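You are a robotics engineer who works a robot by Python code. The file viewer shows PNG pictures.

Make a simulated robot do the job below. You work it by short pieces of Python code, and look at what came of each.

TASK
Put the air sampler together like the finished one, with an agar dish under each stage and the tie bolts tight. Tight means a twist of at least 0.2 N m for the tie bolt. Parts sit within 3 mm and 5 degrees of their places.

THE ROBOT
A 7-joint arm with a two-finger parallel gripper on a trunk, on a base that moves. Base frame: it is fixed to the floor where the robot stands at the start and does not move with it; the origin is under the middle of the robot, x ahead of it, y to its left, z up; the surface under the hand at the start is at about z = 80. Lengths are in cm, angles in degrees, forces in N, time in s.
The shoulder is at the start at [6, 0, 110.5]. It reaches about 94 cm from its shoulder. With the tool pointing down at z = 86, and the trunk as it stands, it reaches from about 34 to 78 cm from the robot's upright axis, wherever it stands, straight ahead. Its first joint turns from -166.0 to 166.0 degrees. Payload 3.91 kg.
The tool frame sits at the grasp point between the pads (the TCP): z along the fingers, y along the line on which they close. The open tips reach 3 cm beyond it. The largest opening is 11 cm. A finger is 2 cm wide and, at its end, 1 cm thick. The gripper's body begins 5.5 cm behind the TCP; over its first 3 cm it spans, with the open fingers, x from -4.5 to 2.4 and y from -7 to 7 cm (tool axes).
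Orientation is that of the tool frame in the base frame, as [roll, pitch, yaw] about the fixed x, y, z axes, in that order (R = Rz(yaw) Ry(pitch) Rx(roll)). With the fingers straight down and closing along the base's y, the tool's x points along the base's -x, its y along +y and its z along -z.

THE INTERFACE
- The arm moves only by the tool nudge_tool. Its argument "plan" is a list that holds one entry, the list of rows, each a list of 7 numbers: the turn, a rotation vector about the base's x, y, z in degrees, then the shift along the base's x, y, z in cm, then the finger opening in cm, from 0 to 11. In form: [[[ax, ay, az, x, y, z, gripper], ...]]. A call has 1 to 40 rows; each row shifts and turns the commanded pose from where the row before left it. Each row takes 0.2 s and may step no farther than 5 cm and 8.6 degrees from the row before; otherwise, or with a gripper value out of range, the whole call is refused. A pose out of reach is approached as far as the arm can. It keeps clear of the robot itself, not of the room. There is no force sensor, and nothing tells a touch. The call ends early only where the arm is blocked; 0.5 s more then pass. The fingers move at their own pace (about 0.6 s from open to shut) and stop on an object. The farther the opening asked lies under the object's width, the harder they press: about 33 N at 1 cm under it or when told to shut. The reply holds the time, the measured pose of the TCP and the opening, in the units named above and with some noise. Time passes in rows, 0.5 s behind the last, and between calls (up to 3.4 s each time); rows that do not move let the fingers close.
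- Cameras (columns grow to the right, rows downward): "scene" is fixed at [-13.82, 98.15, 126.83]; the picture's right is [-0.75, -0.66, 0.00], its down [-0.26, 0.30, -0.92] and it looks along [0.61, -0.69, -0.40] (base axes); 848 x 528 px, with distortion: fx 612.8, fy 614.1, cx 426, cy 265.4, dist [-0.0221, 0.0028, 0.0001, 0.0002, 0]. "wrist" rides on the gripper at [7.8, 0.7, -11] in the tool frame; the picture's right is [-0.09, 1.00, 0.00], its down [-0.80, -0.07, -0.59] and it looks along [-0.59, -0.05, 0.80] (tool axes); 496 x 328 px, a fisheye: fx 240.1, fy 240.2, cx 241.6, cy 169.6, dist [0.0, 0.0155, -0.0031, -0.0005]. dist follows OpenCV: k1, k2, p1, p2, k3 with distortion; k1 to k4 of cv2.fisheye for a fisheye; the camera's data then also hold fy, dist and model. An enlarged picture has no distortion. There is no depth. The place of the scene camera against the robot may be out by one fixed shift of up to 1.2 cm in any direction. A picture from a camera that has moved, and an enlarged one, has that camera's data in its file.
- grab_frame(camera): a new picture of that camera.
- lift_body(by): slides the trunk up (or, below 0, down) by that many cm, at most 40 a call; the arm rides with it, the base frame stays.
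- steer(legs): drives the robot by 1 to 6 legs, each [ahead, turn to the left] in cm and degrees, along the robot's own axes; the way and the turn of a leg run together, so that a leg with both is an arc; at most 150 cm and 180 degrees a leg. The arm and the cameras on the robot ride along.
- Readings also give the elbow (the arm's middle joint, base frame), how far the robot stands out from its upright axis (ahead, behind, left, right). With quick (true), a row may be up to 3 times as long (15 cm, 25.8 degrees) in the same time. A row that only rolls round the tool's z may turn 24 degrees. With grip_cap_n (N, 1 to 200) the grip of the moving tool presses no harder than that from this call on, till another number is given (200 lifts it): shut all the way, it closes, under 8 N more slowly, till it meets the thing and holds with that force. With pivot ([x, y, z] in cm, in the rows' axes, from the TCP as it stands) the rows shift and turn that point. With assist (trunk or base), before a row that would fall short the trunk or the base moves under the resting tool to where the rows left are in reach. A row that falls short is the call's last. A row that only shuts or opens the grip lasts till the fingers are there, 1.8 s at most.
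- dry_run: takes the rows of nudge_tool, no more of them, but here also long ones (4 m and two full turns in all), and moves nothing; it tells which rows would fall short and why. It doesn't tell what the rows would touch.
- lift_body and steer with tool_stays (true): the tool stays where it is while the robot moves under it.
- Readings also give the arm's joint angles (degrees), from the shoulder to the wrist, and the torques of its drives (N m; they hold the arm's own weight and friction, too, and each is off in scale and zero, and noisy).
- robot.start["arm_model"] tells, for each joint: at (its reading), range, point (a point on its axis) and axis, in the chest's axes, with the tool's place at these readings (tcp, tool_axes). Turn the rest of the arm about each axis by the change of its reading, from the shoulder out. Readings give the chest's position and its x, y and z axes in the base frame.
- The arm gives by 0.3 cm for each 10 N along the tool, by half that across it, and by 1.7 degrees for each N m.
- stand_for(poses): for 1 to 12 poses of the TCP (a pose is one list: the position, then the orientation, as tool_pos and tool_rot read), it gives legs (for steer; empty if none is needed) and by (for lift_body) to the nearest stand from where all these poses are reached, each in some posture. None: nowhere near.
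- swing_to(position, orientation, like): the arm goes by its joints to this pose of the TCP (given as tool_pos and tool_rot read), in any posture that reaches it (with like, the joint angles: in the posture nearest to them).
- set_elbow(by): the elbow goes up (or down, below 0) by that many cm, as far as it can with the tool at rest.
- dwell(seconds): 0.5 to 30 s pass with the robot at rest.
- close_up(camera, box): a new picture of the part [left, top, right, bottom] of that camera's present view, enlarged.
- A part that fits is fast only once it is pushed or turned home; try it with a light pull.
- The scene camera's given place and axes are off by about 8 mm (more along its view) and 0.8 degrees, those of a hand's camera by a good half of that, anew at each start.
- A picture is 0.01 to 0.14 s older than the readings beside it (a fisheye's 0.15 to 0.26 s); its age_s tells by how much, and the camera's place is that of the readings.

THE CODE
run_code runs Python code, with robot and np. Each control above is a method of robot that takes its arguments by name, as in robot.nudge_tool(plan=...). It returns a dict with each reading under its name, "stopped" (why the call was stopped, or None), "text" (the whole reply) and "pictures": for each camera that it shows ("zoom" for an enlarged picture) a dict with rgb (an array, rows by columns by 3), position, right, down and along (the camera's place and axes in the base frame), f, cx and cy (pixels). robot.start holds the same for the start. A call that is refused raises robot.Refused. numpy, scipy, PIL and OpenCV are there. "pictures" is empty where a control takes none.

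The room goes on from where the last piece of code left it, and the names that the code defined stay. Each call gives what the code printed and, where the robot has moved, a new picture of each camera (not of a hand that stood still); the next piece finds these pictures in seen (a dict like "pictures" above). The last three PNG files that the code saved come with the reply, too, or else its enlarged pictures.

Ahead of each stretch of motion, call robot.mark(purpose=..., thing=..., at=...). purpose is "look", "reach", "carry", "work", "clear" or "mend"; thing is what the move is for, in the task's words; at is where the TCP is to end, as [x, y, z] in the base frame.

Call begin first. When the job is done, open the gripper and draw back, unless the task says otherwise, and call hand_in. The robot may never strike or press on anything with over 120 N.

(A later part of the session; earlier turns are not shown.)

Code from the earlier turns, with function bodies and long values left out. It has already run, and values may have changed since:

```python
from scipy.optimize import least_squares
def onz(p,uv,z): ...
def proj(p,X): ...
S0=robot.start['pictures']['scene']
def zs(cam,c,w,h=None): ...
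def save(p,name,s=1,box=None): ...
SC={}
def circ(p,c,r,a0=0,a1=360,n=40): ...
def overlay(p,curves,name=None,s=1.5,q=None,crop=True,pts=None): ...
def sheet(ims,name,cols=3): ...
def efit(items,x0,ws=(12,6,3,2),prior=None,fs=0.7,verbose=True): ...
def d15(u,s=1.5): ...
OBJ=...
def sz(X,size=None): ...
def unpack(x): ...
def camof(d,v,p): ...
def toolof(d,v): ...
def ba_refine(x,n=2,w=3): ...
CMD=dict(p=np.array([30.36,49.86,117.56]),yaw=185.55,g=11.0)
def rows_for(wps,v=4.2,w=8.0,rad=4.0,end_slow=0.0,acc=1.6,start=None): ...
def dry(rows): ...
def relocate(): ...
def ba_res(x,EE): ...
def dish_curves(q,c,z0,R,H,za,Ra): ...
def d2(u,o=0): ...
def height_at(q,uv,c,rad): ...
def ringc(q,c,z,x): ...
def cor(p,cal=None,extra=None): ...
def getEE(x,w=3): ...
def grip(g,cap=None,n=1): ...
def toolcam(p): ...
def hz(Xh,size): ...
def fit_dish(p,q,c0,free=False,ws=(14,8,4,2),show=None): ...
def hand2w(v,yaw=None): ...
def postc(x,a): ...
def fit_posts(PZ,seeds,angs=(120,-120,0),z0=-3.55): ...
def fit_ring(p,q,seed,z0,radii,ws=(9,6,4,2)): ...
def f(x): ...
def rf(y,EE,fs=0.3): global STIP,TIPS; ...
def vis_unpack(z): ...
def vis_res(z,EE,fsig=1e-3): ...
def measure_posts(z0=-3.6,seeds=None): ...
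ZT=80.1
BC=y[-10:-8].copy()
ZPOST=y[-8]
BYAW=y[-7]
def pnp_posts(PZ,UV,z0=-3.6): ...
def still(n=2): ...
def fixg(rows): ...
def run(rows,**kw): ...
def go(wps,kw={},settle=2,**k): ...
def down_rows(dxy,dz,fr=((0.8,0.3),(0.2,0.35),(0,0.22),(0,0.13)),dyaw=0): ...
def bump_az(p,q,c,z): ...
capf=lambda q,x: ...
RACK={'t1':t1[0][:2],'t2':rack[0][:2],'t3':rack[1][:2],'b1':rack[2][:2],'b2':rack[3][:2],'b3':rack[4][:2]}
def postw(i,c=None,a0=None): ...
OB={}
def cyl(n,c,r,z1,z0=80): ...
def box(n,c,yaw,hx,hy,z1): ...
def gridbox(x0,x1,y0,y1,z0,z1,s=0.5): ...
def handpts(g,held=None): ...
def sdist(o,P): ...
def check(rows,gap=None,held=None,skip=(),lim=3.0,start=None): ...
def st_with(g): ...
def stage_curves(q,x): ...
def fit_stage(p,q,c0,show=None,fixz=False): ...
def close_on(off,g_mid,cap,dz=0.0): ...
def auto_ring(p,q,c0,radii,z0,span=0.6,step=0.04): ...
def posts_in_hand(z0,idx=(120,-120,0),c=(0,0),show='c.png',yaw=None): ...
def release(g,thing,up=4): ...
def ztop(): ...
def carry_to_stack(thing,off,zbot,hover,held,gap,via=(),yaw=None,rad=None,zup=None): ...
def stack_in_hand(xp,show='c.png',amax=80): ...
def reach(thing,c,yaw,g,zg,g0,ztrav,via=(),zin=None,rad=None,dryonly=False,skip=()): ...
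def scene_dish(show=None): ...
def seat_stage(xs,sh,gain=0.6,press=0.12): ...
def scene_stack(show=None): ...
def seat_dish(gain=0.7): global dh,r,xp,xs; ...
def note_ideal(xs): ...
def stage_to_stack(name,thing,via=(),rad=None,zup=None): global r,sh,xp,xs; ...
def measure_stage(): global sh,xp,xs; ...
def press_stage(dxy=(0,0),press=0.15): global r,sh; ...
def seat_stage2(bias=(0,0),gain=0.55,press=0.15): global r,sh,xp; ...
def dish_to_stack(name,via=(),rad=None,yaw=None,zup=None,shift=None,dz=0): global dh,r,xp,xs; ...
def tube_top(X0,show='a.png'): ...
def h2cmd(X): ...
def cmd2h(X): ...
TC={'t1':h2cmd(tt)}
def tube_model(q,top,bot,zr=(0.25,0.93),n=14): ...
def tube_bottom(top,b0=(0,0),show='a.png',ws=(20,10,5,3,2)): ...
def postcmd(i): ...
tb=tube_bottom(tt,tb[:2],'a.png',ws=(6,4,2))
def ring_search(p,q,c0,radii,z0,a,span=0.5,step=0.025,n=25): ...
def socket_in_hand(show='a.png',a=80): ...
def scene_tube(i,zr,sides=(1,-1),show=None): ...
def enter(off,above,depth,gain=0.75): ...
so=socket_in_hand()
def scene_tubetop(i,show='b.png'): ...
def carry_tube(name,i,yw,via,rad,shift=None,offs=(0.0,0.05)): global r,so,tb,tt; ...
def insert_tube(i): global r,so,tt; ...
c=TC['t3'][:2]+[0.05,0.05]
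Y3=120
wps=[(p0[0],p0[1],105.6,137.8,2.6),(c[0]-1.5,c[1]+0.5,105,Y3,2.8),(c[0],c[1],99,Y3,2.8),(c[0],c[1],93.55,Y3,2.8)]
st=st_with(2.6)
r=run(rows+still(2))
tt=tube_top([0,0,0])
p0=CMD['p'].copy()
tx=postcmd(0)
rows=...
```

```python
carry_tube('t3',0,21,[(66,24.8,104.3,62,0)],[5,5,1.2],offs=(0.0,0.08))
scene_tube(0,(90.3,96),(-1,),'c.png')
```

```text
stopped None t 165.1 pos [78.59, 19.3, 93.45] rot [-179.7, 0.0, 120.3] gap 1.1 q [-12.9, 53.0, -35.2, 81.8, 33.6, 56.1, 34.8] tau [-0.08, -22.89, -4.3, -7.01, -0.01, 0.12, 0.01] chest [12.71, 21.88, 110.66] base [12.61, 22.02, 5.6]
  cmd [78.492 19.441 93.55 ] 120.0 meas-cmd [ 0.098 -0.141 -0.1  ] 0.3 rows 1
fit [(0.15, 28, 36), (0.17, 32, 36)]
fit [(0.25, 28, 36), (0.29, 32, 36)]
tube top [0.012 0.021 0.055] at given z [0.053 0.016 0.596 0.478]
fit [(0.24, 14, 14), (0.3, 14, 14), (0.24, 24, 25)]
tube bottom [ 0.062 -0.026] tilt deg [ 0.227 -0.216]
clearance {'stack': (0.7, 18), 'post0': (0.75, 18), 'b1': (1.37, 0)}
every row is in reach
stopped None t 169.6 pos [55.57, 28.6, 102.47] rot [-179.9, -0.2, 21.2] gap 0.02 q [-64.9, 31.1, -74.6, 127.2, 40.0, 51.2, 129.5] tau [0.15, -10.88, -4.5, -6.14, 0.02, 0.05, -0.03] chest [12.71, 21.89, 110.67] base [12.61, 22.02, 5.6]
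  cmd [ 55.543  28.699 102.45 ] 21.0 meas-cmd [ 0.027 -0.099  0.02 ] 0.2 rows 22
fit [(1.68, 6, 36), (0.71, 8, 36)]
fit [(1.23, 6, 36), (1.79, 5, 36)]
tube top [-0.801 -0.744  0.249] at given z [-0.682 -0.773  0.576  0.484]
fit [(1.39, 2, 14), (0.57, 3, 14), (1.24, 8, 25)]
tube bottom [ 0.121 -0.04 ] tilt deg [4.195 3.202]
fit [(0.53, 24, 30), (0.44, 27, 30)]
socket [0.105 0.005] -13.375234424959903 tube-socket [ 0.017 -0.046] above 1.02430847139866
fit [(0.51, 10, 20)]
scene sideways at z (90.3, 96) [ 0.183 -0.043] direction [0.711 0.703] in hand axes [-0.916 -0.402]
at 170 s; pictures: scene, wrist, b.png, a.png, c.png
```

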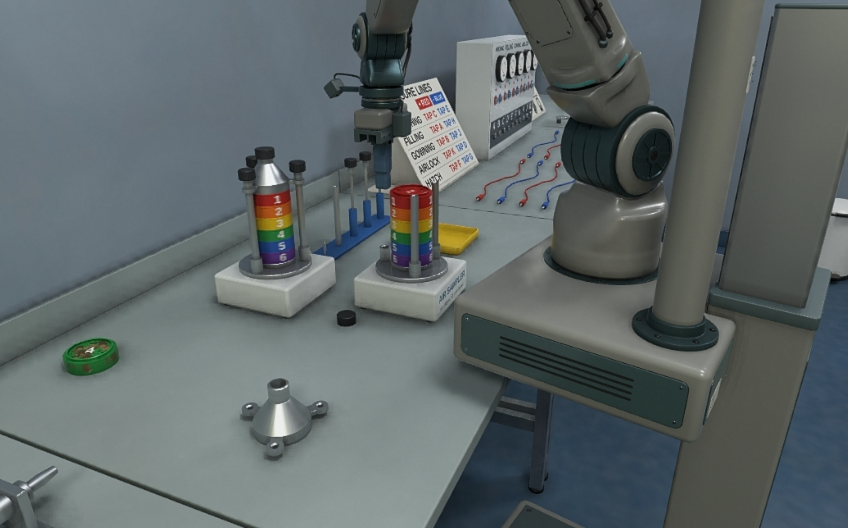

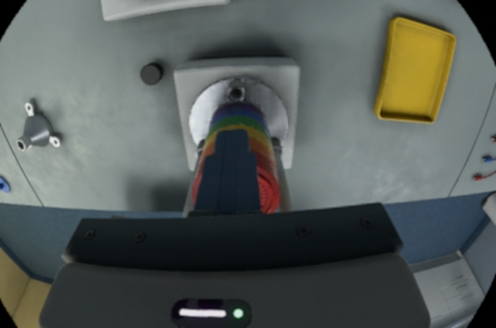

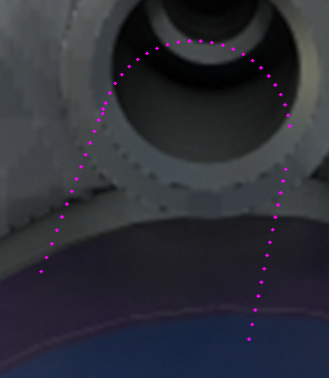

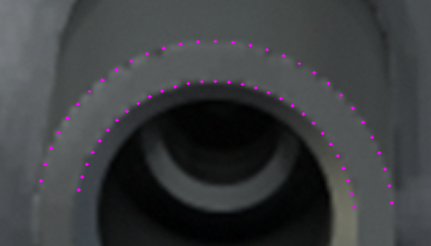

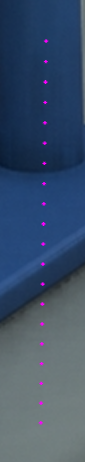

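```python
pn=zs('scene',(325,225),142);save(pn,'a.png',1.5);save(SC['tubes'],'b.png',1.5)
print(r['elbow'])
```

```text
[28.96, 40.43, 142.11]
at 170 s; pictures: a.png, b.png
```

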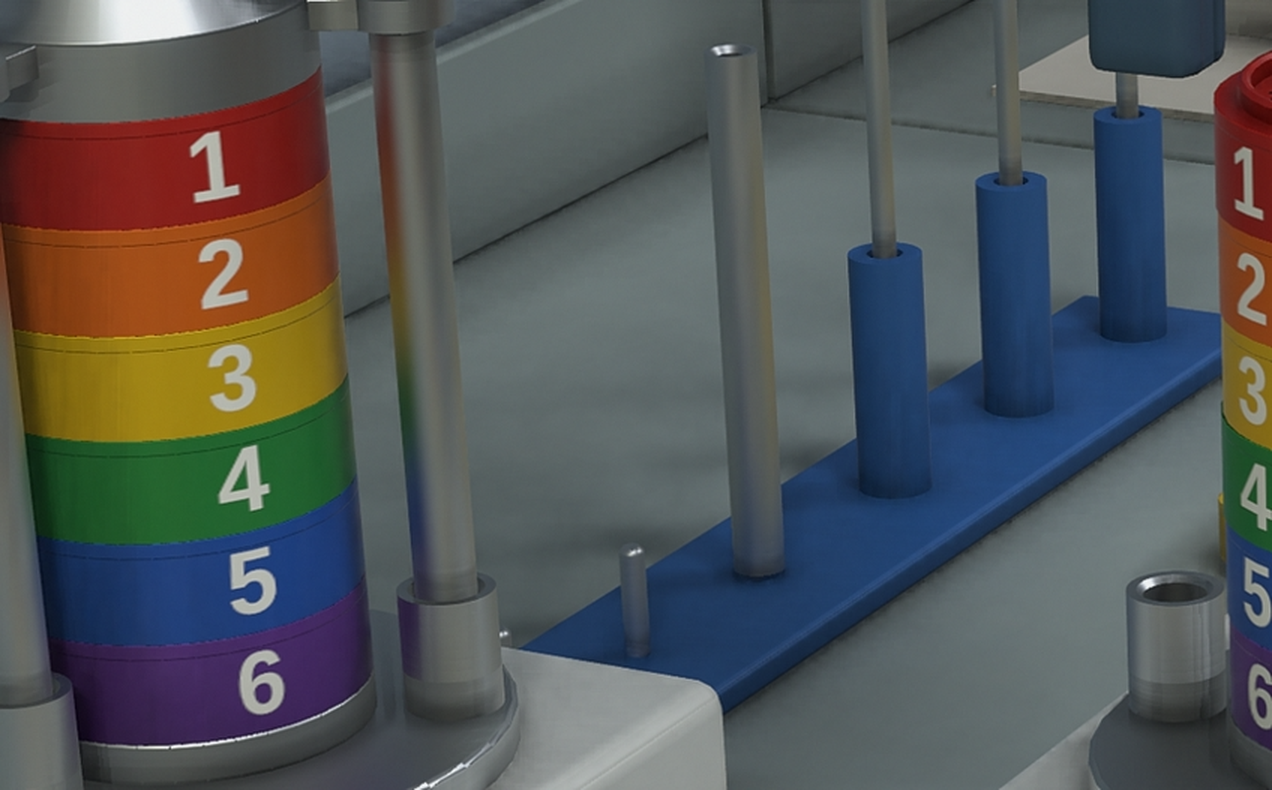

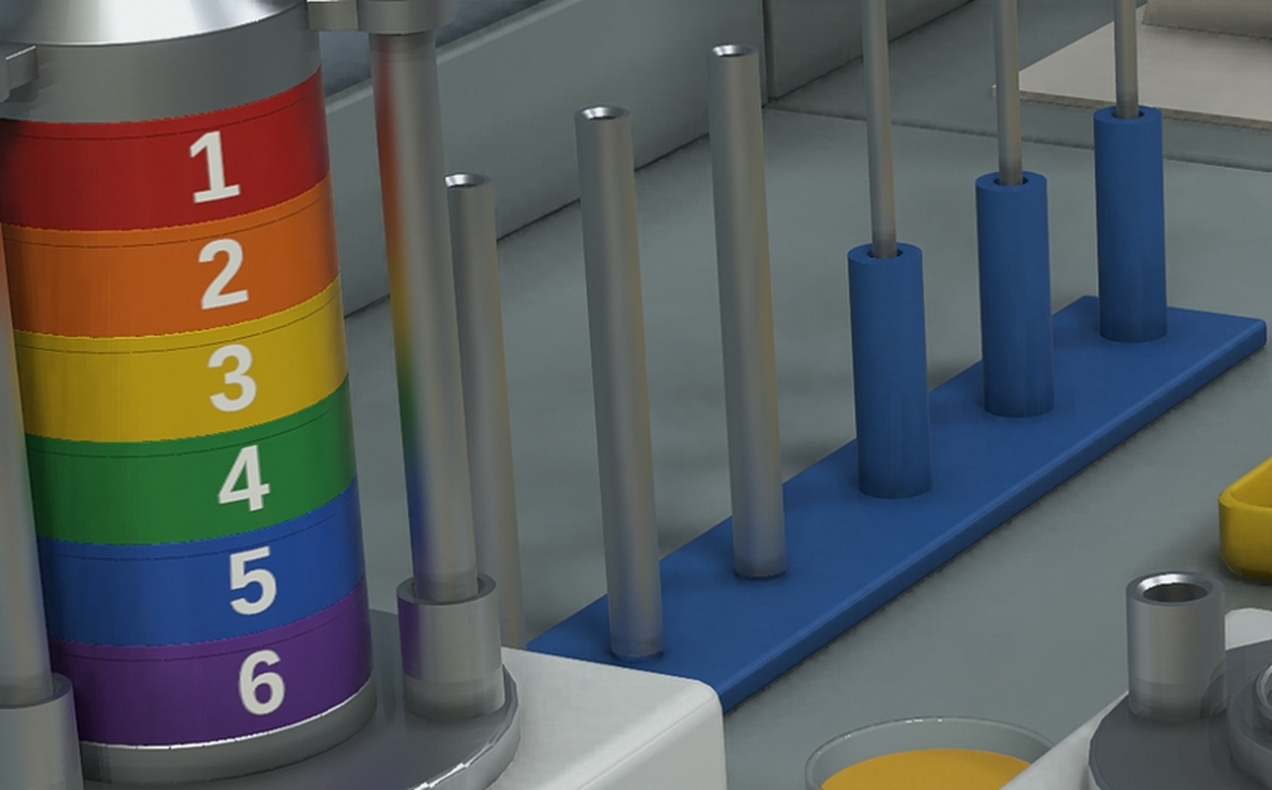

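```python
lg=onz(cor(SC['boltsT']),d15([(415,545),(150,680)]),ZT);print(lg,(lg[:,:2]-RACK['t3'])@np.array([np.cos(np.radians(17.8)),np.sin(np.radians(17.8))]))
lg=onz(cor(S0),[(0,365),(200,272)],ZT);print(lg,(lg[:,:2]-RACK['t3'])@np.array([np.cos(np.radians(17.8)),np.sin(np.radians(17.8))]))
cyl('t3',RACK['t3'],0.62,93.55)
c=np.array([78.45,19.42]);p0=CMD['p'].copy()
wps=[(p0[0]+2.5,p0[1]+0.3,104,21,2),(c[0]-1.5,c[1]+0.5,103,21,2.8),(c[0],c[1],99,21,2.8),(c[0],c[1],97.4,21,2.8)]
rows=rows_for(wps,rad=[2,4,2]);check(rows);dry(rows)
```

```text
[[110.228  -9.925  80.1  ]
 [105.579   4.319  80.1  ]] [21.483 21.411]
[[80.781 81.653 80.1  ]
 [89.238 44.96  80.1  ]] [21.44  18.276]
clearance {'stack': (0.89, 0), 't3': (1.03, 9), 'b1': (1.9, 8)}
every row is in reach
at 170 s; pictures: scene, wrist
```

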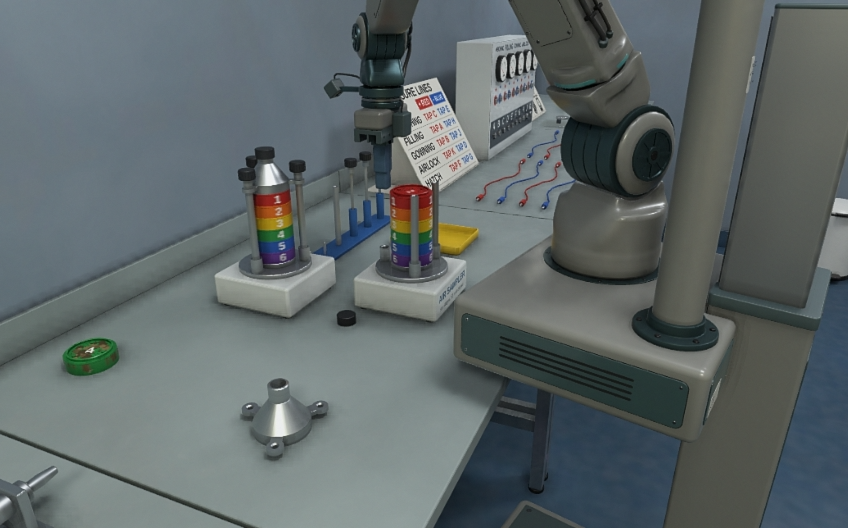

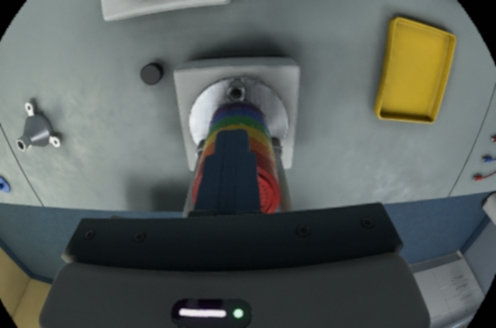

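```python
robot.mark(purpose='mend',thing='spacer tube',at=[c[0],c[1],93.55])
wps=[(p0[0]+2.5,p0[1]+0.3,104,21,2),(c[0]-1.5,c[1]+0.5,103,21,2.8),(c[0],c[1],99,21,2.8),(c[0],c[1],93.55,21,2.8)]
rows=rows_for(wps,rad=[2,4,2],end_slow=0.3);check(rows)
r=run(rows+still(3))
tt=tube_top([0,0,0]);tb=tube_bottom(tt,(0,0),'b.png')
```

```text
clearance {'t3': (0.58, 11), 'stack': (0.88, 0), 'b1': (1.15, 11)}
stopped None t 172.7 pos [78.38, 19.37, 93.37] rot [-179.7, 0.2, 21.2] gap 2.82 q [-21.9, 60.3, -53.6, 82.1, 51.2, 64.1, 123.5] tau [-0.35, -23.84, -6.63, -5.05, 0.02, 0.01, -0.02] chest [12.71, 21.89, 110.42] base [12.61, 22.02, 5.6]
  cmd [78.45 19.42 93.55] 21.0 meas-cmd [-0.07 -0.05 -0.18] 0.2 rows 15
fit [(0.11, 36, 36), (0.13, 36, 36)]
fit [(0.12, 36, 36), (0.1, 36, 36)]
tube top [-0.065  0.059  0.03 ] at given z [-0.043  0.055  0.597  0.475]
fit [(0.47, 12, 14), (0.22, 14, 14), (0.28, 22, 25)]
tube bottom [-0.104  0.133] tilt deg [-0.176  0.34 ]
at 173 s; pictures: scene, wrist, a.png, b.png
```

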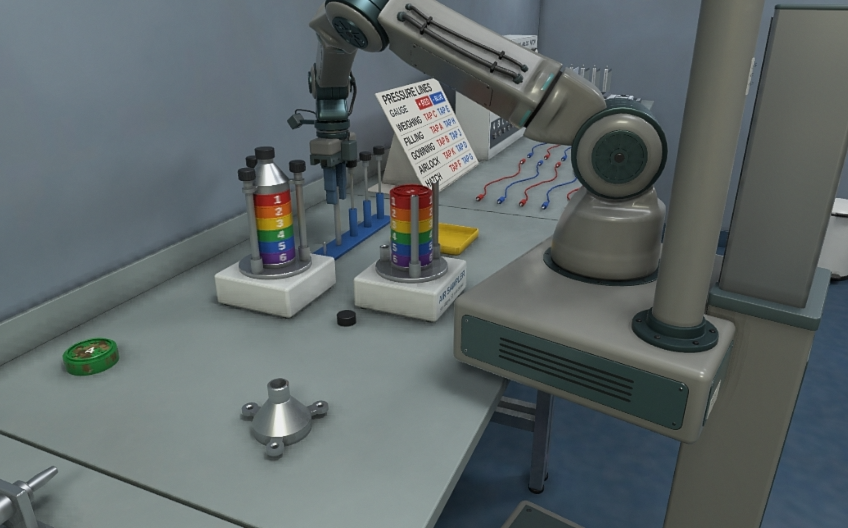

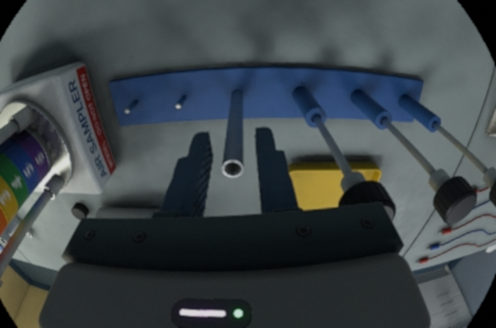

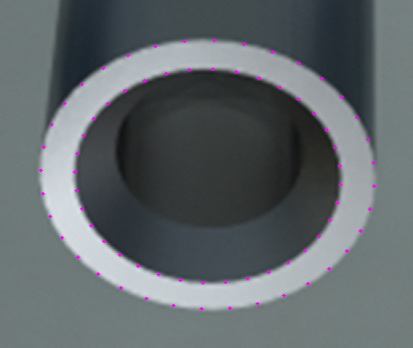

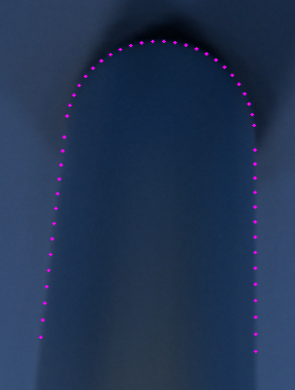

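```python
r=close_on([0,0.04],1.9,33)
tt=tube_top([-0.03,0,0.03],None);tb=tube_bottom(tt,(-0.05,0.1),None);tau0=np.array(r['joint torques'])
r=run([[0,0,0,0,0,0.3,None]]*4+still(2));print('dtau',np.array(r['joint torques'])-tau0)
p=hz([0,0,-0.5],4);save(p,'b.png',1.5)
tt=tube_top(tt,None);save(zs('scene',(338,235),142),'a.png',1.5)
```

```text
stopped None t 173.7 pos [78.49, 19.3, 93.58] rot [-179.7, 0.2, 21.2] gap 1.08 q [-21.8, 60.3, -53.6, 81.9, 51.1, 64.3, 123.6] tau [-0.18, -23.17, -6.61, -5.32, 0.1, 0.02, -0.03] chest [12.71, 21.89, 110.42] base [12.61, 22.02, 5.6]
  cmd [78.464 19.383 93.55 ] 21.0 meas-cmd [ 0.026 -0.083  0.03 ] 0.2 rows 2
fit [(0.21, 25, 36), (0.12, 35, 36)]
fit [(0.15, 26, 36), (0.12, 35, 36)]
tube top [-0.061  0.008 -0.072] at given z [-0.135  0.019  0.588  0.47 ]
fit [(0.43, 12, 14), (0.17, 14, 14), (0.3, 22, 25)]
tube bottom [-0.071  0.042] tilt deg [-0.046  0.155]
stopped None t 175.0 pos [78.47, 19.2, 94.63] rot [-179.7, 0.2, 21.3] gap 1.07 q [-22.0, 59.3, -54.1, 81.8, 50.4, 65.2, 123.9] tau [0.16, -23.07, -6.56, -5.86, 0.06, 0.0, -0.03] chest [12.72, 21.89, 110.42] base [12.61, 22.02, 5.6]
  cmd [78.464 19.383 94.75 ] 21.0 meas-cmd [ 0.006 -0.183 -0.12 ] 0.3 rows 6
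dtau [ 0.34  0.1   0.05 -0.54 -0.04 -0.02  0.  ]
fit [(0.33, 22, 36), (0.16, 34, 36)]
fit [(0.32, 22, 36), (0.17, 34, 36)]
tube top [-0.073  0.015 -0.055] at given z [-0.061  0.013  0.595  0.475]
at 175 s; pictures: scene, wrist, b.png, a.png
```

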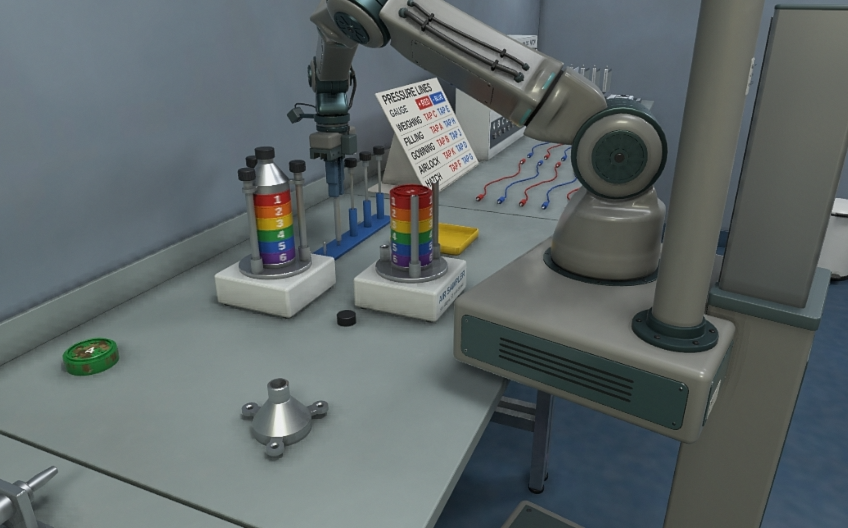

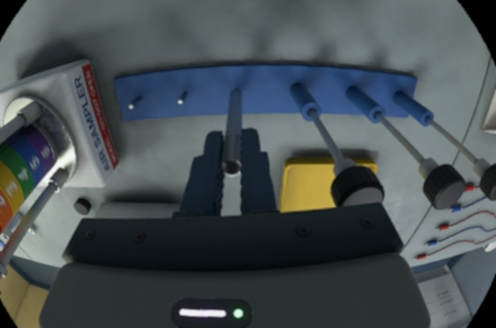

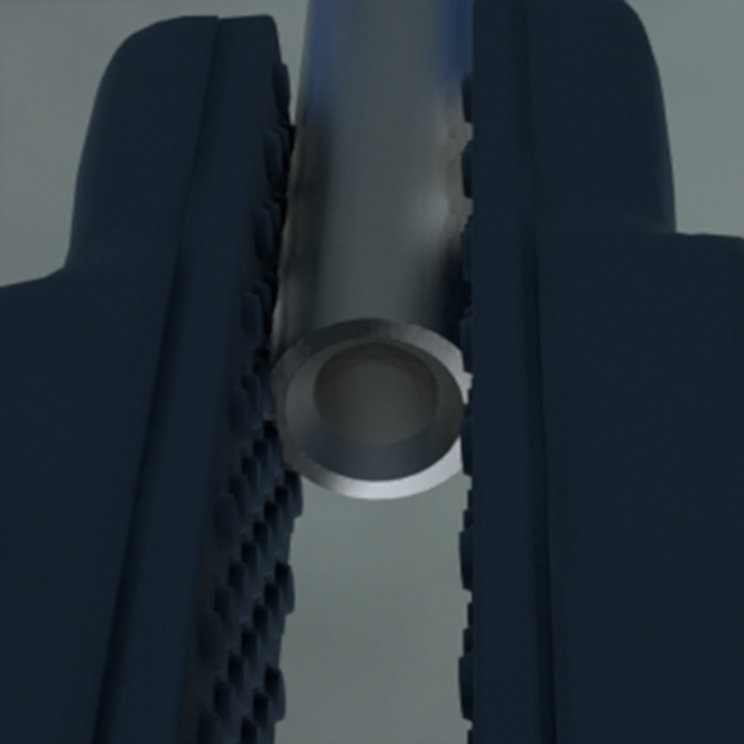

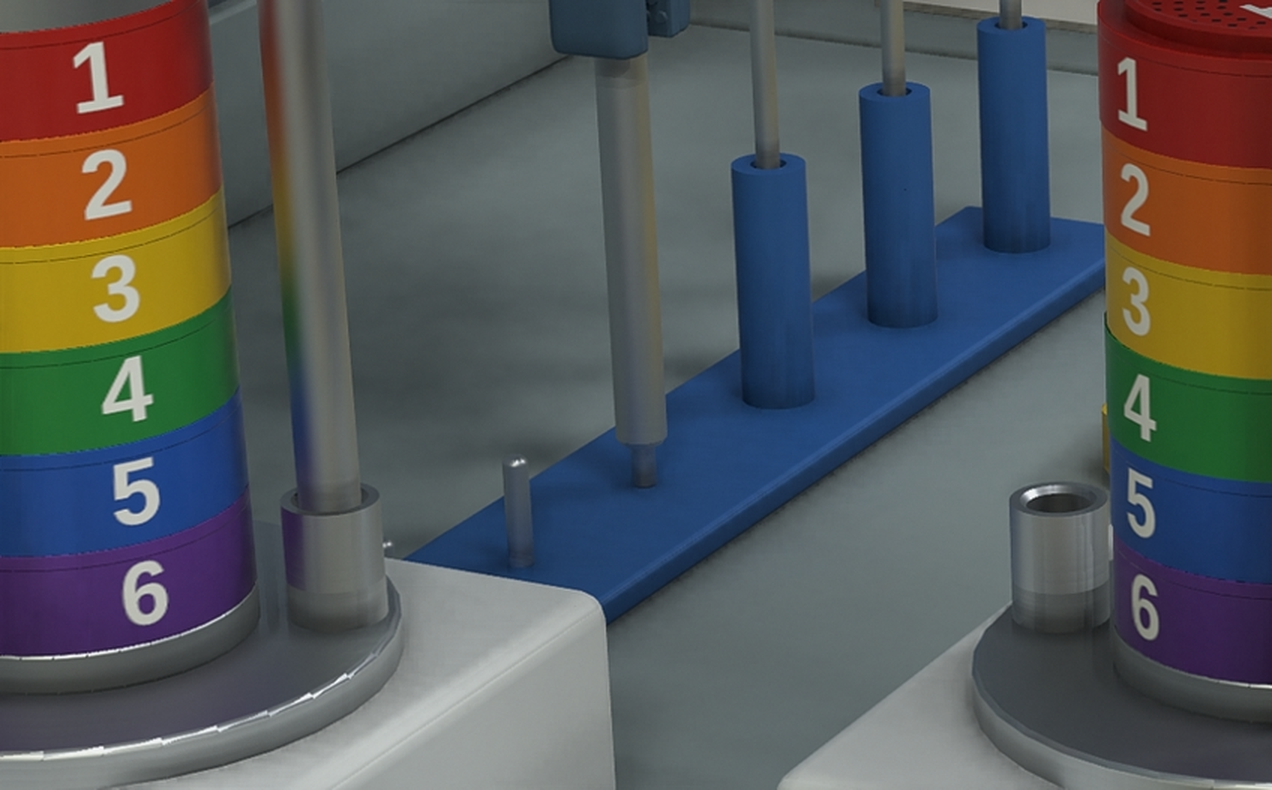

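```python
robot.mark(purpose='carry',thing='spacer tube',at=[55.45,28.65,100.1])
r=run([[0,0,0,0,0,z,None] for z in (0.4,0.55,0.65,0.8)])
assert r['finger_gap']>0.9
tt=tube_top(tt,None);tb=tube_bottom(tt,tb[:2],None);OB.pop('t3',None)
assert abs(tt[2])<0.3
p0=CMD['p'].copy();yw=21;tx=np.array([55.45,28.657])-hand2w(tb[:2],yw);zh=ZPOST+0.8-tb[2]
rows=rows_for([(p0[0],p0[1],104.3,21,0),(tx[0]+1.5,tx[1]+0.3,104.2,yw,0),(tx[0],tx[1],zh,yw,0)],rad=[5,1.5],acc=1.0)
check(rows,gap=1.2,held=[(0.6,-12.6,0)])
r=run(rows+still(3));assert r['finger_gap']>0.9
tt=tube_top(tt,None);tb=tube_bottom(tt,tb[:2],'b.png',ws=(12,6,4,2));so=socket_in_hand()
scene_tube(0,(90.3,96),(-1,),'c.png')
```

```text
stopped None t 176.3 pos [78.49, 19.23, 97.07] rot [-179.6, -0.2, 21.2] gap 1.07 q [-22.4, 57.3, -55.1, 81.4, 49.1, 67.0, 124.6] tau [0.19, -22.71, -6.52, -6.16, 0.02, 0.09, -0.02] chest [12.72, 21.9, 110.42] base [12.61, 22.02, 5.6]
  cmd [78.464 19.383 97.15 ] 21.0 meas-cmd [ 0.026 -0.153 -0.08 ] 0.2 rows 4
fit [(0.34, 23, 36), (0.2, 33, 36)]
fit [(0.31, 23, 36), (0.19, 33, 36)]
tube top [-0.074  0.015 -0.053] at given z [-0.072  0.015  0.595  0.474]
fit [(0.31, 14, 14), (0.2, 14, 14), (0.15, 25, 25)]
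tube bottom [-0.077  0.013] tilt deg [-0.012 -0.01 ]
clearance {'stack': (0.53, 11), 'post0': (0.86, 11), 'b1': (2.66, 1)}
stopped None t 179.4 pos [55.45, 28.45, 102.55] rot [-179.8, 0.0, 21.2] gap 1.07 q [-65.3, 30.9, -75.0, 127.4, 39.7, 51.4, 129.5] tau [0.38, -10.44, -4.33, -6.02, 0.08, 0.04, -0.05] chest [12.8, 21.82, 110.54] base [12.61, 22.02, 5.6]
  cmd [ 55.374  28.641 102.557] 21.0 meas-cmd [ 0.076 -0.191 -0.007] 0.2 rows 15
fit [(0.3, 23, 36), (0.14, 34, 36)]
fit [(0.27, 24, 36), (0.19, 34, 36)]
tube top [-0.083  0.016 -0.039] at given z [-0.073  0.015  0.595  0.475]
fit [(0.12, 14, 14), (0.17, 13, 14), (0.09, 23, 25)]
tube bottom [-0.085  0.013] tilt deg [-0.012 -0.013]
fit [(0.47, 25, 30), (0.51, 24, 30)]
socket [-0.126 -0.027] -13.468776452948308 tube-socket [0.04 0.04] above 0.8299758670132267
fit [(0.06, 20, 20)]
scene sideways at z (90.3, 96) [-0.011 -0.018] direction [0.711 0.703] in hand axes [-0.916 -0.402]
at 179 s; pictures: scene, wrist, b.png, a.png, c.png
```

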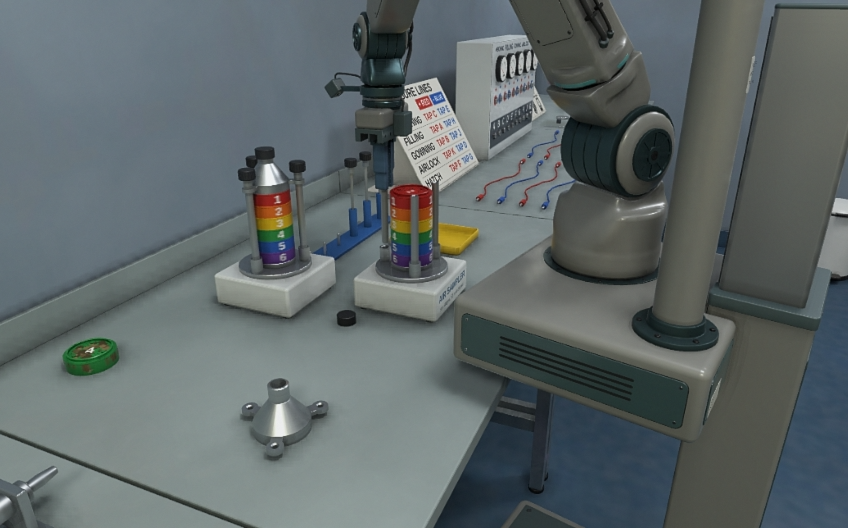

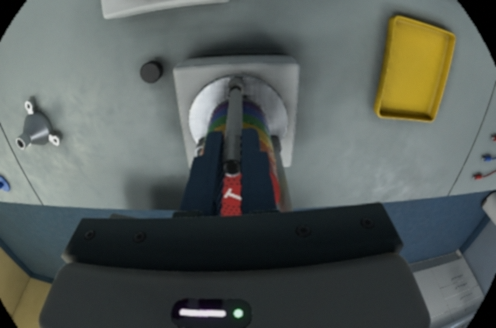

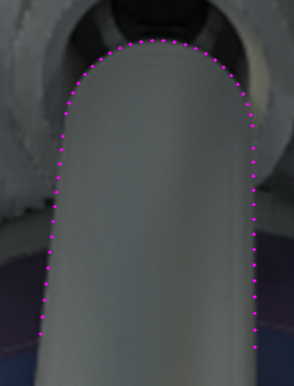

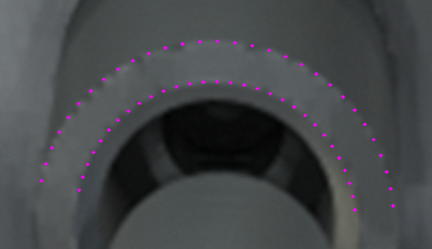

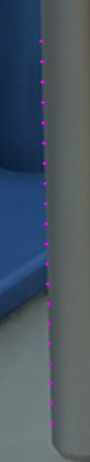

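```python
insert_tube(0)
```

```text
stopped None t 180.9 pos [55.45, 28.52, 101.15] rot [-179.8, 0.0, 21.2] gap 1.07 q [-63.3, 31.9, -72.5, 128.0, 41.6, 49.8, 128.1] tau [-0.08, -11.41, -4.84, -5.95, 0.02, 0.02, 0.0] chest [12.79, 21.82, 110.54] base [12.61, 22.02, 5.6]
  cmd [ 55.391  28.68  101.228] 21.0 meas-cmd [ 0.059 -0.16  -0.078] 0.2 rows 7
fit [(0.33, 24, 36), (0.2, 33, 36)]
fit [(0.34, 23, 36), (0.21, 33, 36)]
tube top [-0.084  0.016 -0.036] at given z [-0.082  0.016  0.595  0.474]
fit [(1.16, 13, 30), (0.34, 30, 30)]
socket [-0.086 -0.003] -12.103788519441682 tube-socket [0.    0.016] above -0.5350120664933993
dtau [-0.46 -0.97 -0.51  0.07 -0.06 -0.02  0.05]
stopped None t 182.2 pos [55.39, 28.5, 100.17] rot [-179.9, 0.0, 21.3] gap 1.07 q [-61.8, 32.7, -70.6, 128.6, 43.1, 48.4, 126.9] tau [0.78, -9.8, -3.34, -3.43, -0.16, 0.03, -0.05] chest [12.76, 21.82, 110.55] base [12.61, 22.02, 5.6]
  cmd [55.389 28.686 99.928] 21.0 meas-cmd [ 0.001 -0.186  0.242] 0.3 rows 6
fit [(0.28, 25, 36), (0.15, 33, 36)]
fit [(0.26, 24, 36), (0.16, 33, 36)]
tube top [-0.087  0.016 -0.032] at given z [-0.084  0.016  0.595  0.475]
dtau [ 0.4   0.64  0.99  2.59 -0.24 -0.01  0.  ]
at 182 s; pictures: scene, wrist, a.png, c.png
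```

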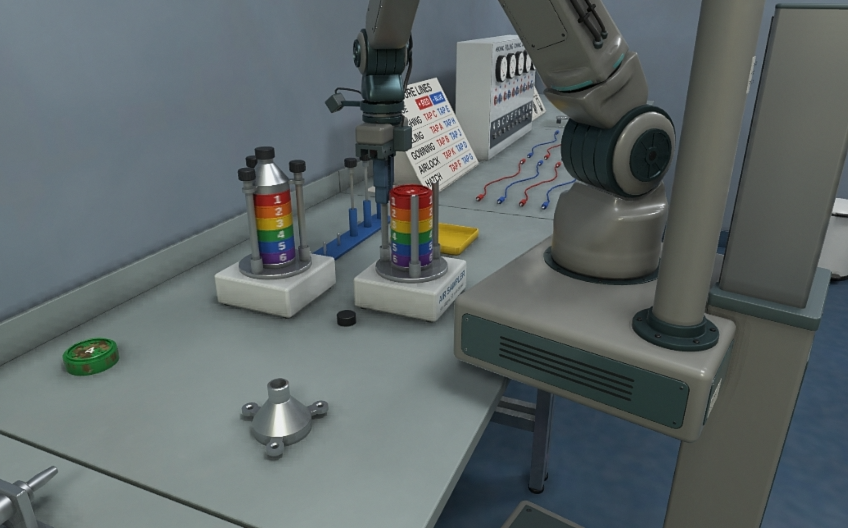

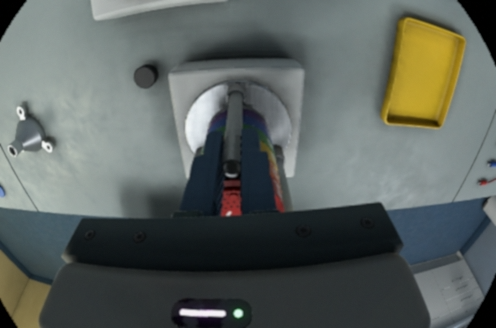

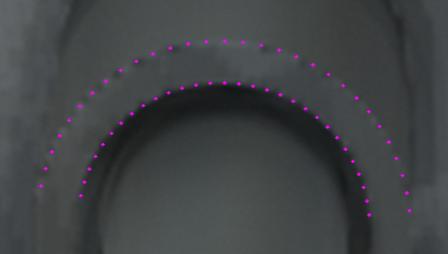

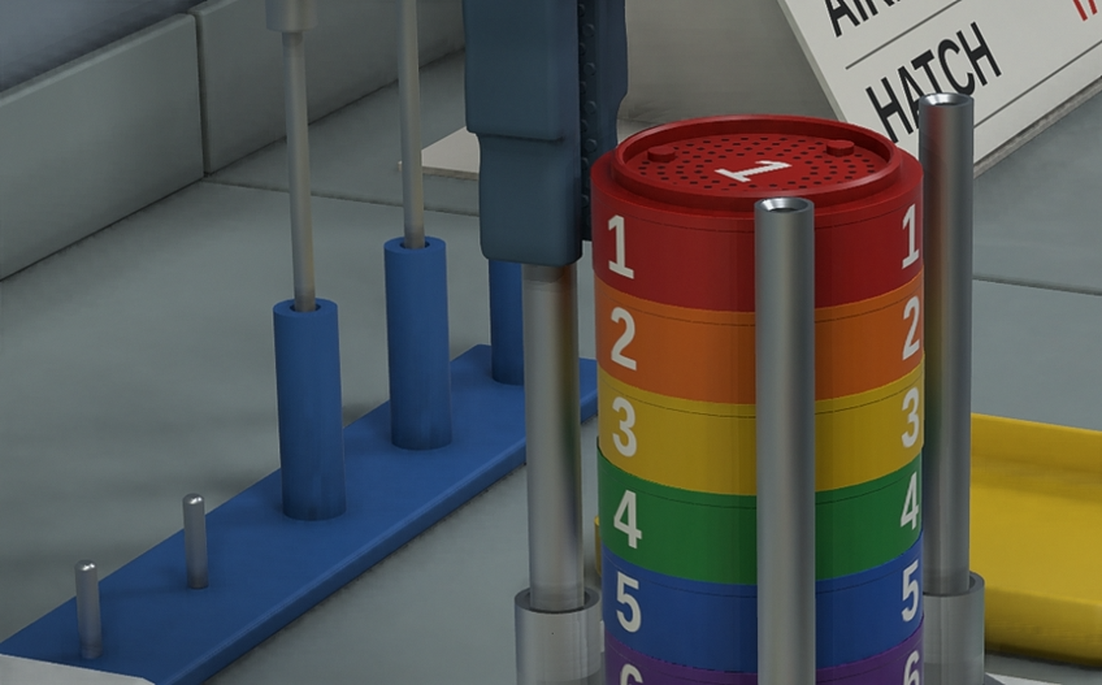

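```python
cyl('tube0',postw(0),0.6,100.2)
cc=np.array(OBJ['cone'][:2]);c=cc+[-0.12,0.3];p0=CMD['p'].copy()
wps=[(p0[0],p0[1],106.2,21,2.6),(45,48,103,125,4.4),(c[0],c[1],95,193.9,4.4),(c[0],c[1],87.95,193.9,4.4)]
st=st_with(2.6);rows=rows_for(wps,start=st,rad=[1.5,6,3],end_slow=0.3,w=8.4);check(rows,start=st);dry(rows);print(len(rows))
```

```text
clearance {'tube0': (0.51, 0), 'cone': (0.58, 25), 'stack': (0.66, 0), 'cone2': (2.45, 26)}
every row is in reach
27
at 182 s; pictures: scene, wrist
```

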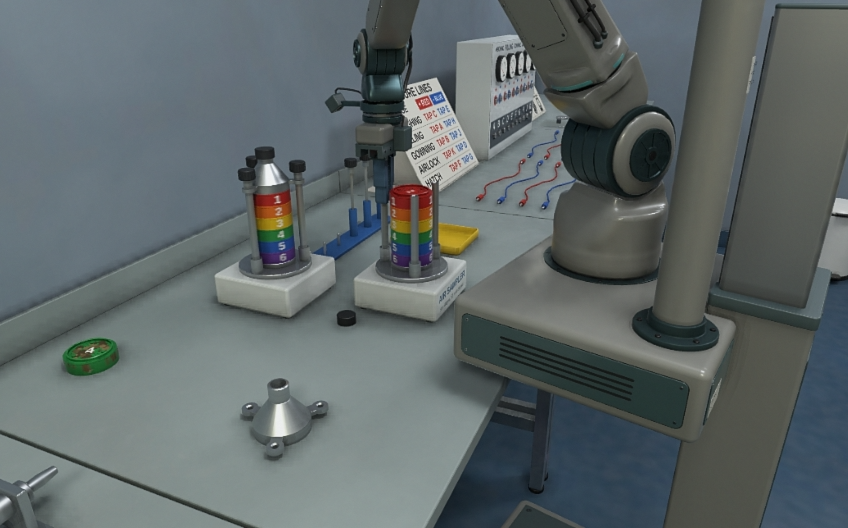

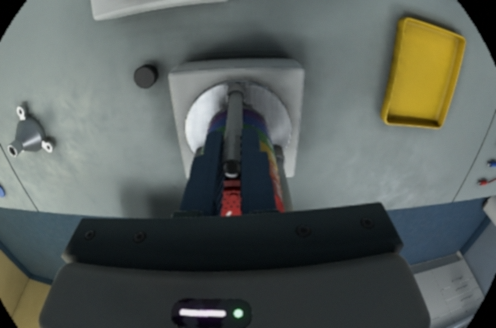

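```python
r=release(2.6,'spacer tube',6)
robot.mark(purpose='reach',thing='inlet cone',at=[c[0],c[1],87.9])
r=run(rows+still(2))
scene_tubetop(0,None)
pn=hz([0,0,-1.5],4);PL=[hz([*v,-6.4],3.2) for v in ([-2.48,4.3],[-2.48,-4.3])]
sheet([pn['rgb']]+[p['rgb'] for p in PL],'a.png');save(sz([BC[0],BC[1],96],14),'b.png',1.3)
```

```text
stopped None t 182.8 pos [55.31, 28.51, 99.75] rot [-179.9, 0.0, 21.3] gap 2.58 q [-61.4, 33.0, -70.1, 128.8, 43.6, 48.0, 126.6] tau [-0.39, -12.18, -4.6, -5.38, 0.09, -0.04, -0.06] chest [12.78, 21.81, 110.53] base [12.61, 22.02, 5.6]
  cmd [55.389 28.686 99.928] 21.0 meas-cmd [-0.079 -0.176 -0.178] 0.3 rows 1
stopped None t 188.7 pos [38.62, 64.0, 87.84] rot [-179.7, -0.1, -165.9] gap 4.39 q [-74.8, 40.8, -19.9, 113.8, 26.4, 30.1, 27.7] tau [0.14, -19.86, -2.25, -4.45, 0.09, 0.09, -0.04] chest [12.79, 21.82, 110.49] base [12.61, 22.02, 5.6]
  cmd [38.682 63.975 87.95 ] 193.9 meas-cmd [-0.062  0.025 -0.11 ] 0.2 rows 29
fit [(0.59, 10, 14), (1.21, 8, 18), (0.13, 12, 12)]
tube 0 top sideways, z [  0.029 100.131]
at 189 s; pictures: scene, wrist, a.png, b.png
```

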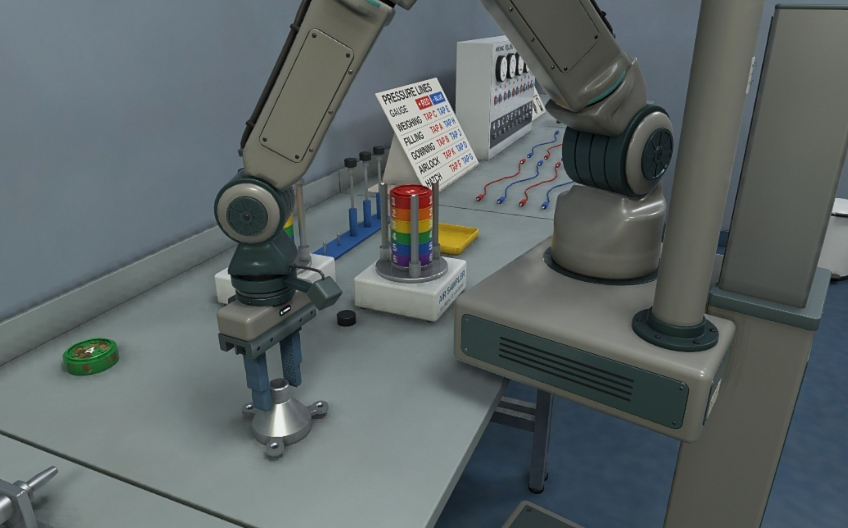

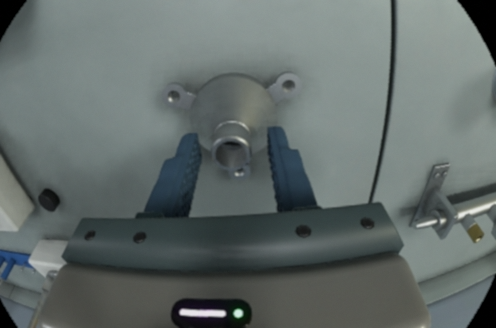

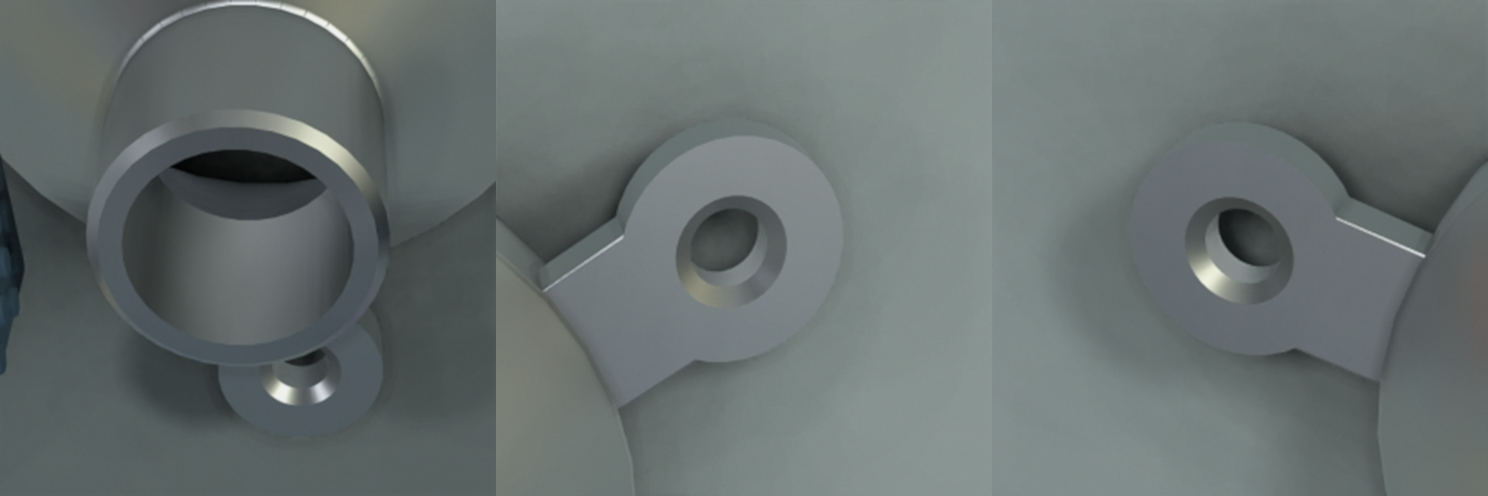

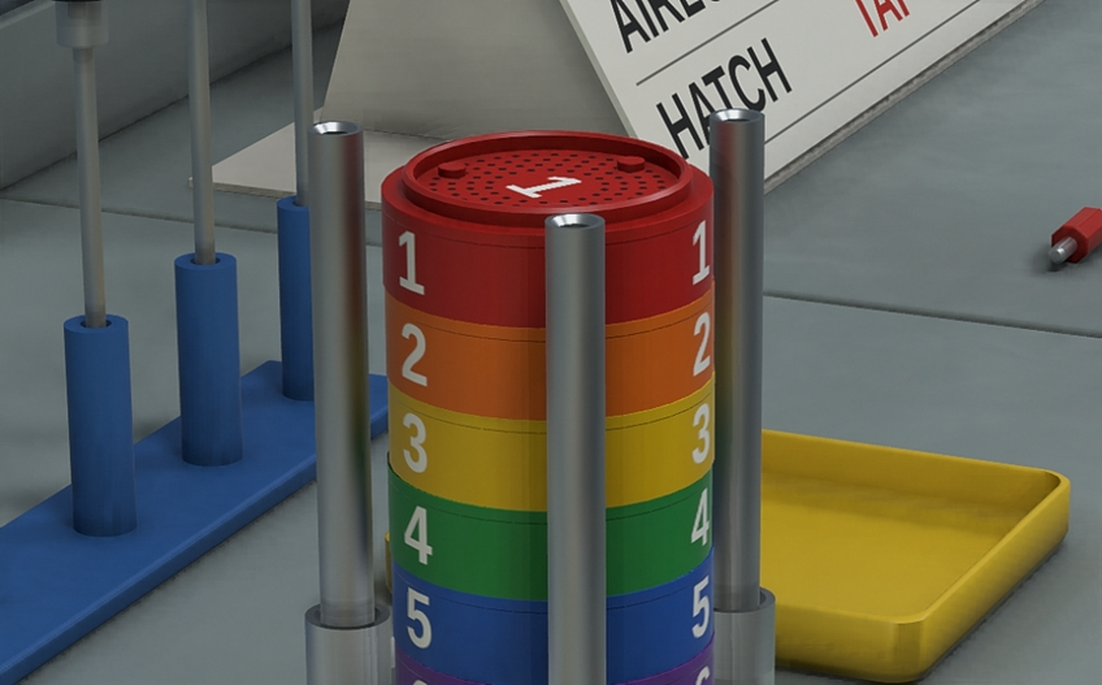

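```python
def lugs_in_hand(x0,show='a.png',span=0.5):
    Q=[];UV=[];ims=[]
    for a in (120,-120):
        X=postc(x0,a);p=hz(X,3.2);q=toolcam(p)
        c=ring_search(p,q,X,[0.99,0.48],X[2],170,span=span,step=0.03)
        def f(x):
            c3=[x[0],x[1],X[2]];an=np.radians(a+np.linspace(-135,135,30))
            return [circ(q,c3,x[2],0,350,36),(np.c_[x[0]+x[3]*np.cos(an),x[1]+x[3]*np.sin(an),np.full(30,X[2])],np.c_[-np.sin(an),np.cos(an),0*an])]
        xx=efit([(p,lambda x,j=j:(q,)+f(x)[j],'rgb') for j in (0,1)],[*c,0.48,0.99],ws=(6,4,2))
        Q.append(q);UV.append(proj(q,[xx[0],xx[1],X[2]])[0]);ims.append(overlay(p,f(xx),q=q,s=1.3));print(xx)
    s=least_squares(lambda x:np.concatenate([proj(q,postc(x,a))[0]-uv for q,a,uv in zip(Q,(120,-120),UV)]),x0)
    if show: sheet(ims,show)
    print('lugs',s.x);return s.x
def neck_in_hand(X0,show='b.png',radii=(0.97,1.16)):
    p=hz(X0,4);q=toolcam(p);c=ring_search(p,q,X0,radii,X0[2],170,step=0.03)
    f=lambda x:[circ(q,[x[0],x[1],X0[2]],x[2],0,350,36),circ(q,[x[0],x[1],X0[2]],x[3],-50,50,16)]
    x=efit([(p,lambda x,j=j:(q,)+f(x)[j],'rgb') for j in (0,1)],[*c,*radii],ws=(6,4,2));print('neck',x,X0[2])
    if show: overlay(p,f(x),show,q=q)
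    return x
lg=lugs_in_hand([0,0,-6.4,0]);nk=neck_in_hand([lg[0],lg[1],lg[2]+4.96])
```

```text
fit [(0.07, 36, 36), (0.16, 30, 30)]
[-2.536  4.254  0.498  0.997]
fit [(0.1, 36, 36), (0.23, 27, 30)]
[-2.552 -4.377  0.496  0.993]
lugs [-0.083 -0.061 -6.335 -0.105]
fit [(0.13, 36, 36), (0.2, 16, 16)]
neck [-0.094 -0.089  0.943  1.141] -1.3745819645513384
at 189 s; pictures: a.png, b.png
```

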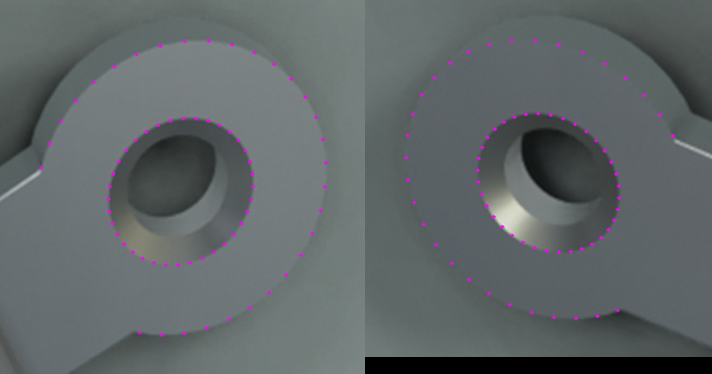

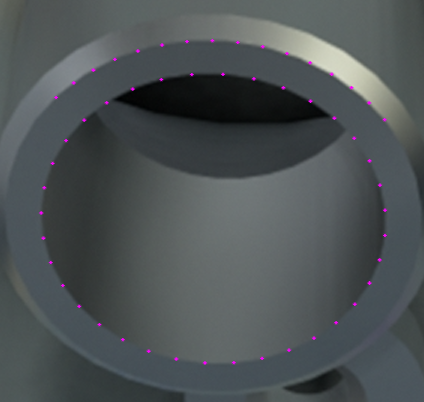

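```python
r=close_on([-0.05,-0.05],3.2,33);assert 2.2<r['finger_gap']<2.7
lg=lugs_in_hand([-0.03,0,lg[2],0],None,0.25);del OB['cone'],OB['cone2']
HL=1.42
yw=180+BYAW-lg[3]-0.15;tx=np.array([50.75,27.15])-hand2w(lg[:2],yw);zh=ztop()+0.95-(lg[2]-HL);p0=CMD['p'].copy()
rows=rows_for([(p0[0],p0[1],96,CMD['yaw'],0),(46,42,zh+2.2,yw,0),(tx[0],tx[1],zh+2.2,yw,0),(tx[0],tx[1],zh,yw,0)],rad=[5,6,1.8],acc=1.2)
check(rows,gap=2.5,held=[(3.5,lg[2]-HL,lg[2]),(6,lg[2]-0.6,lg[2])]);dry(rows)
robot.mark(purpose='carry',thing='inlet cone',at=[tx[0],tx[1],zh-0.95])
r=run(rows+still(3))
lg=lugs_in_hand(lg,'a.png',0.25)
save(hz([-1,0,-10],16),'b.png',2);save(sz([BC[0],BC[1],101]),'c.png',1.5)
```

```text
stopped None t 189.7 pos [38.63, 63.89, 87.77] rot [-179.6, -0.1, -165.9] gap 2.41 q [-74.7, 40.7, -19.9, 114.0, 26.3, 30.1, 27.7] tau [0.37, -20.31, -1.97, -5.29, 0.08, 0.0, -0.08] chest [12.79, 21.83, 110.49] base [12.61, 22.02, 5.6]
  cmd [38.646 63.914 87.95 ] 193.9 meas-cmd [-0.016 -0.024 -0.18 ] 0.2 rows 2
fit [(0.05, 36, 36), (0.18, 30, 30)]
[-2.507  4.334  0.496  0.993]
fit [(0.07, 36, 36), (0.19, 26, 30)]
[-2.518 -4.266  0.494  0.988]
lugs [-0.032  0.031 -6.33  -0.075]
clearance {'stack': (0.55, 15), 'tube0': (0.72, 15), 'tube1': (0.87, 15), 'tube2': (0.95, 15)}
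every row is in reach
stopped None t 193.6 pos [50.69, 26.97, 107.98] rot [-179.7, 0.1, -162.3] gap 2.41 q [-58.9, -1.0, -55.8, 131.5, -1.5, 48.9, -8.0] tau [-0.28, -4.96, 0.35, -7.95, 0.0, 0.09, -0.02] chest [12.8, 21.81, 110.56] base [12.61, 22.02, 5.6]
  cmd [ 50.79  27.13 108.1 ] 197.76 meas-cmd [-0.1  -0.16 -0.12] -0.06 rows 19
fit [(0.09, 36, 36), (0.2, 30, 30)]
[-2.504  4.338  0.496  0.993]
fit [(0.1, 35, 36), (0.14, 25, 30)]
[-2.514 -4.262  0.495  0.989]
lugs [-0.028  0.035 -6.325 -0.072]
at 194 s; pictures: scene, wrist, a.png, b.png, c.png
```

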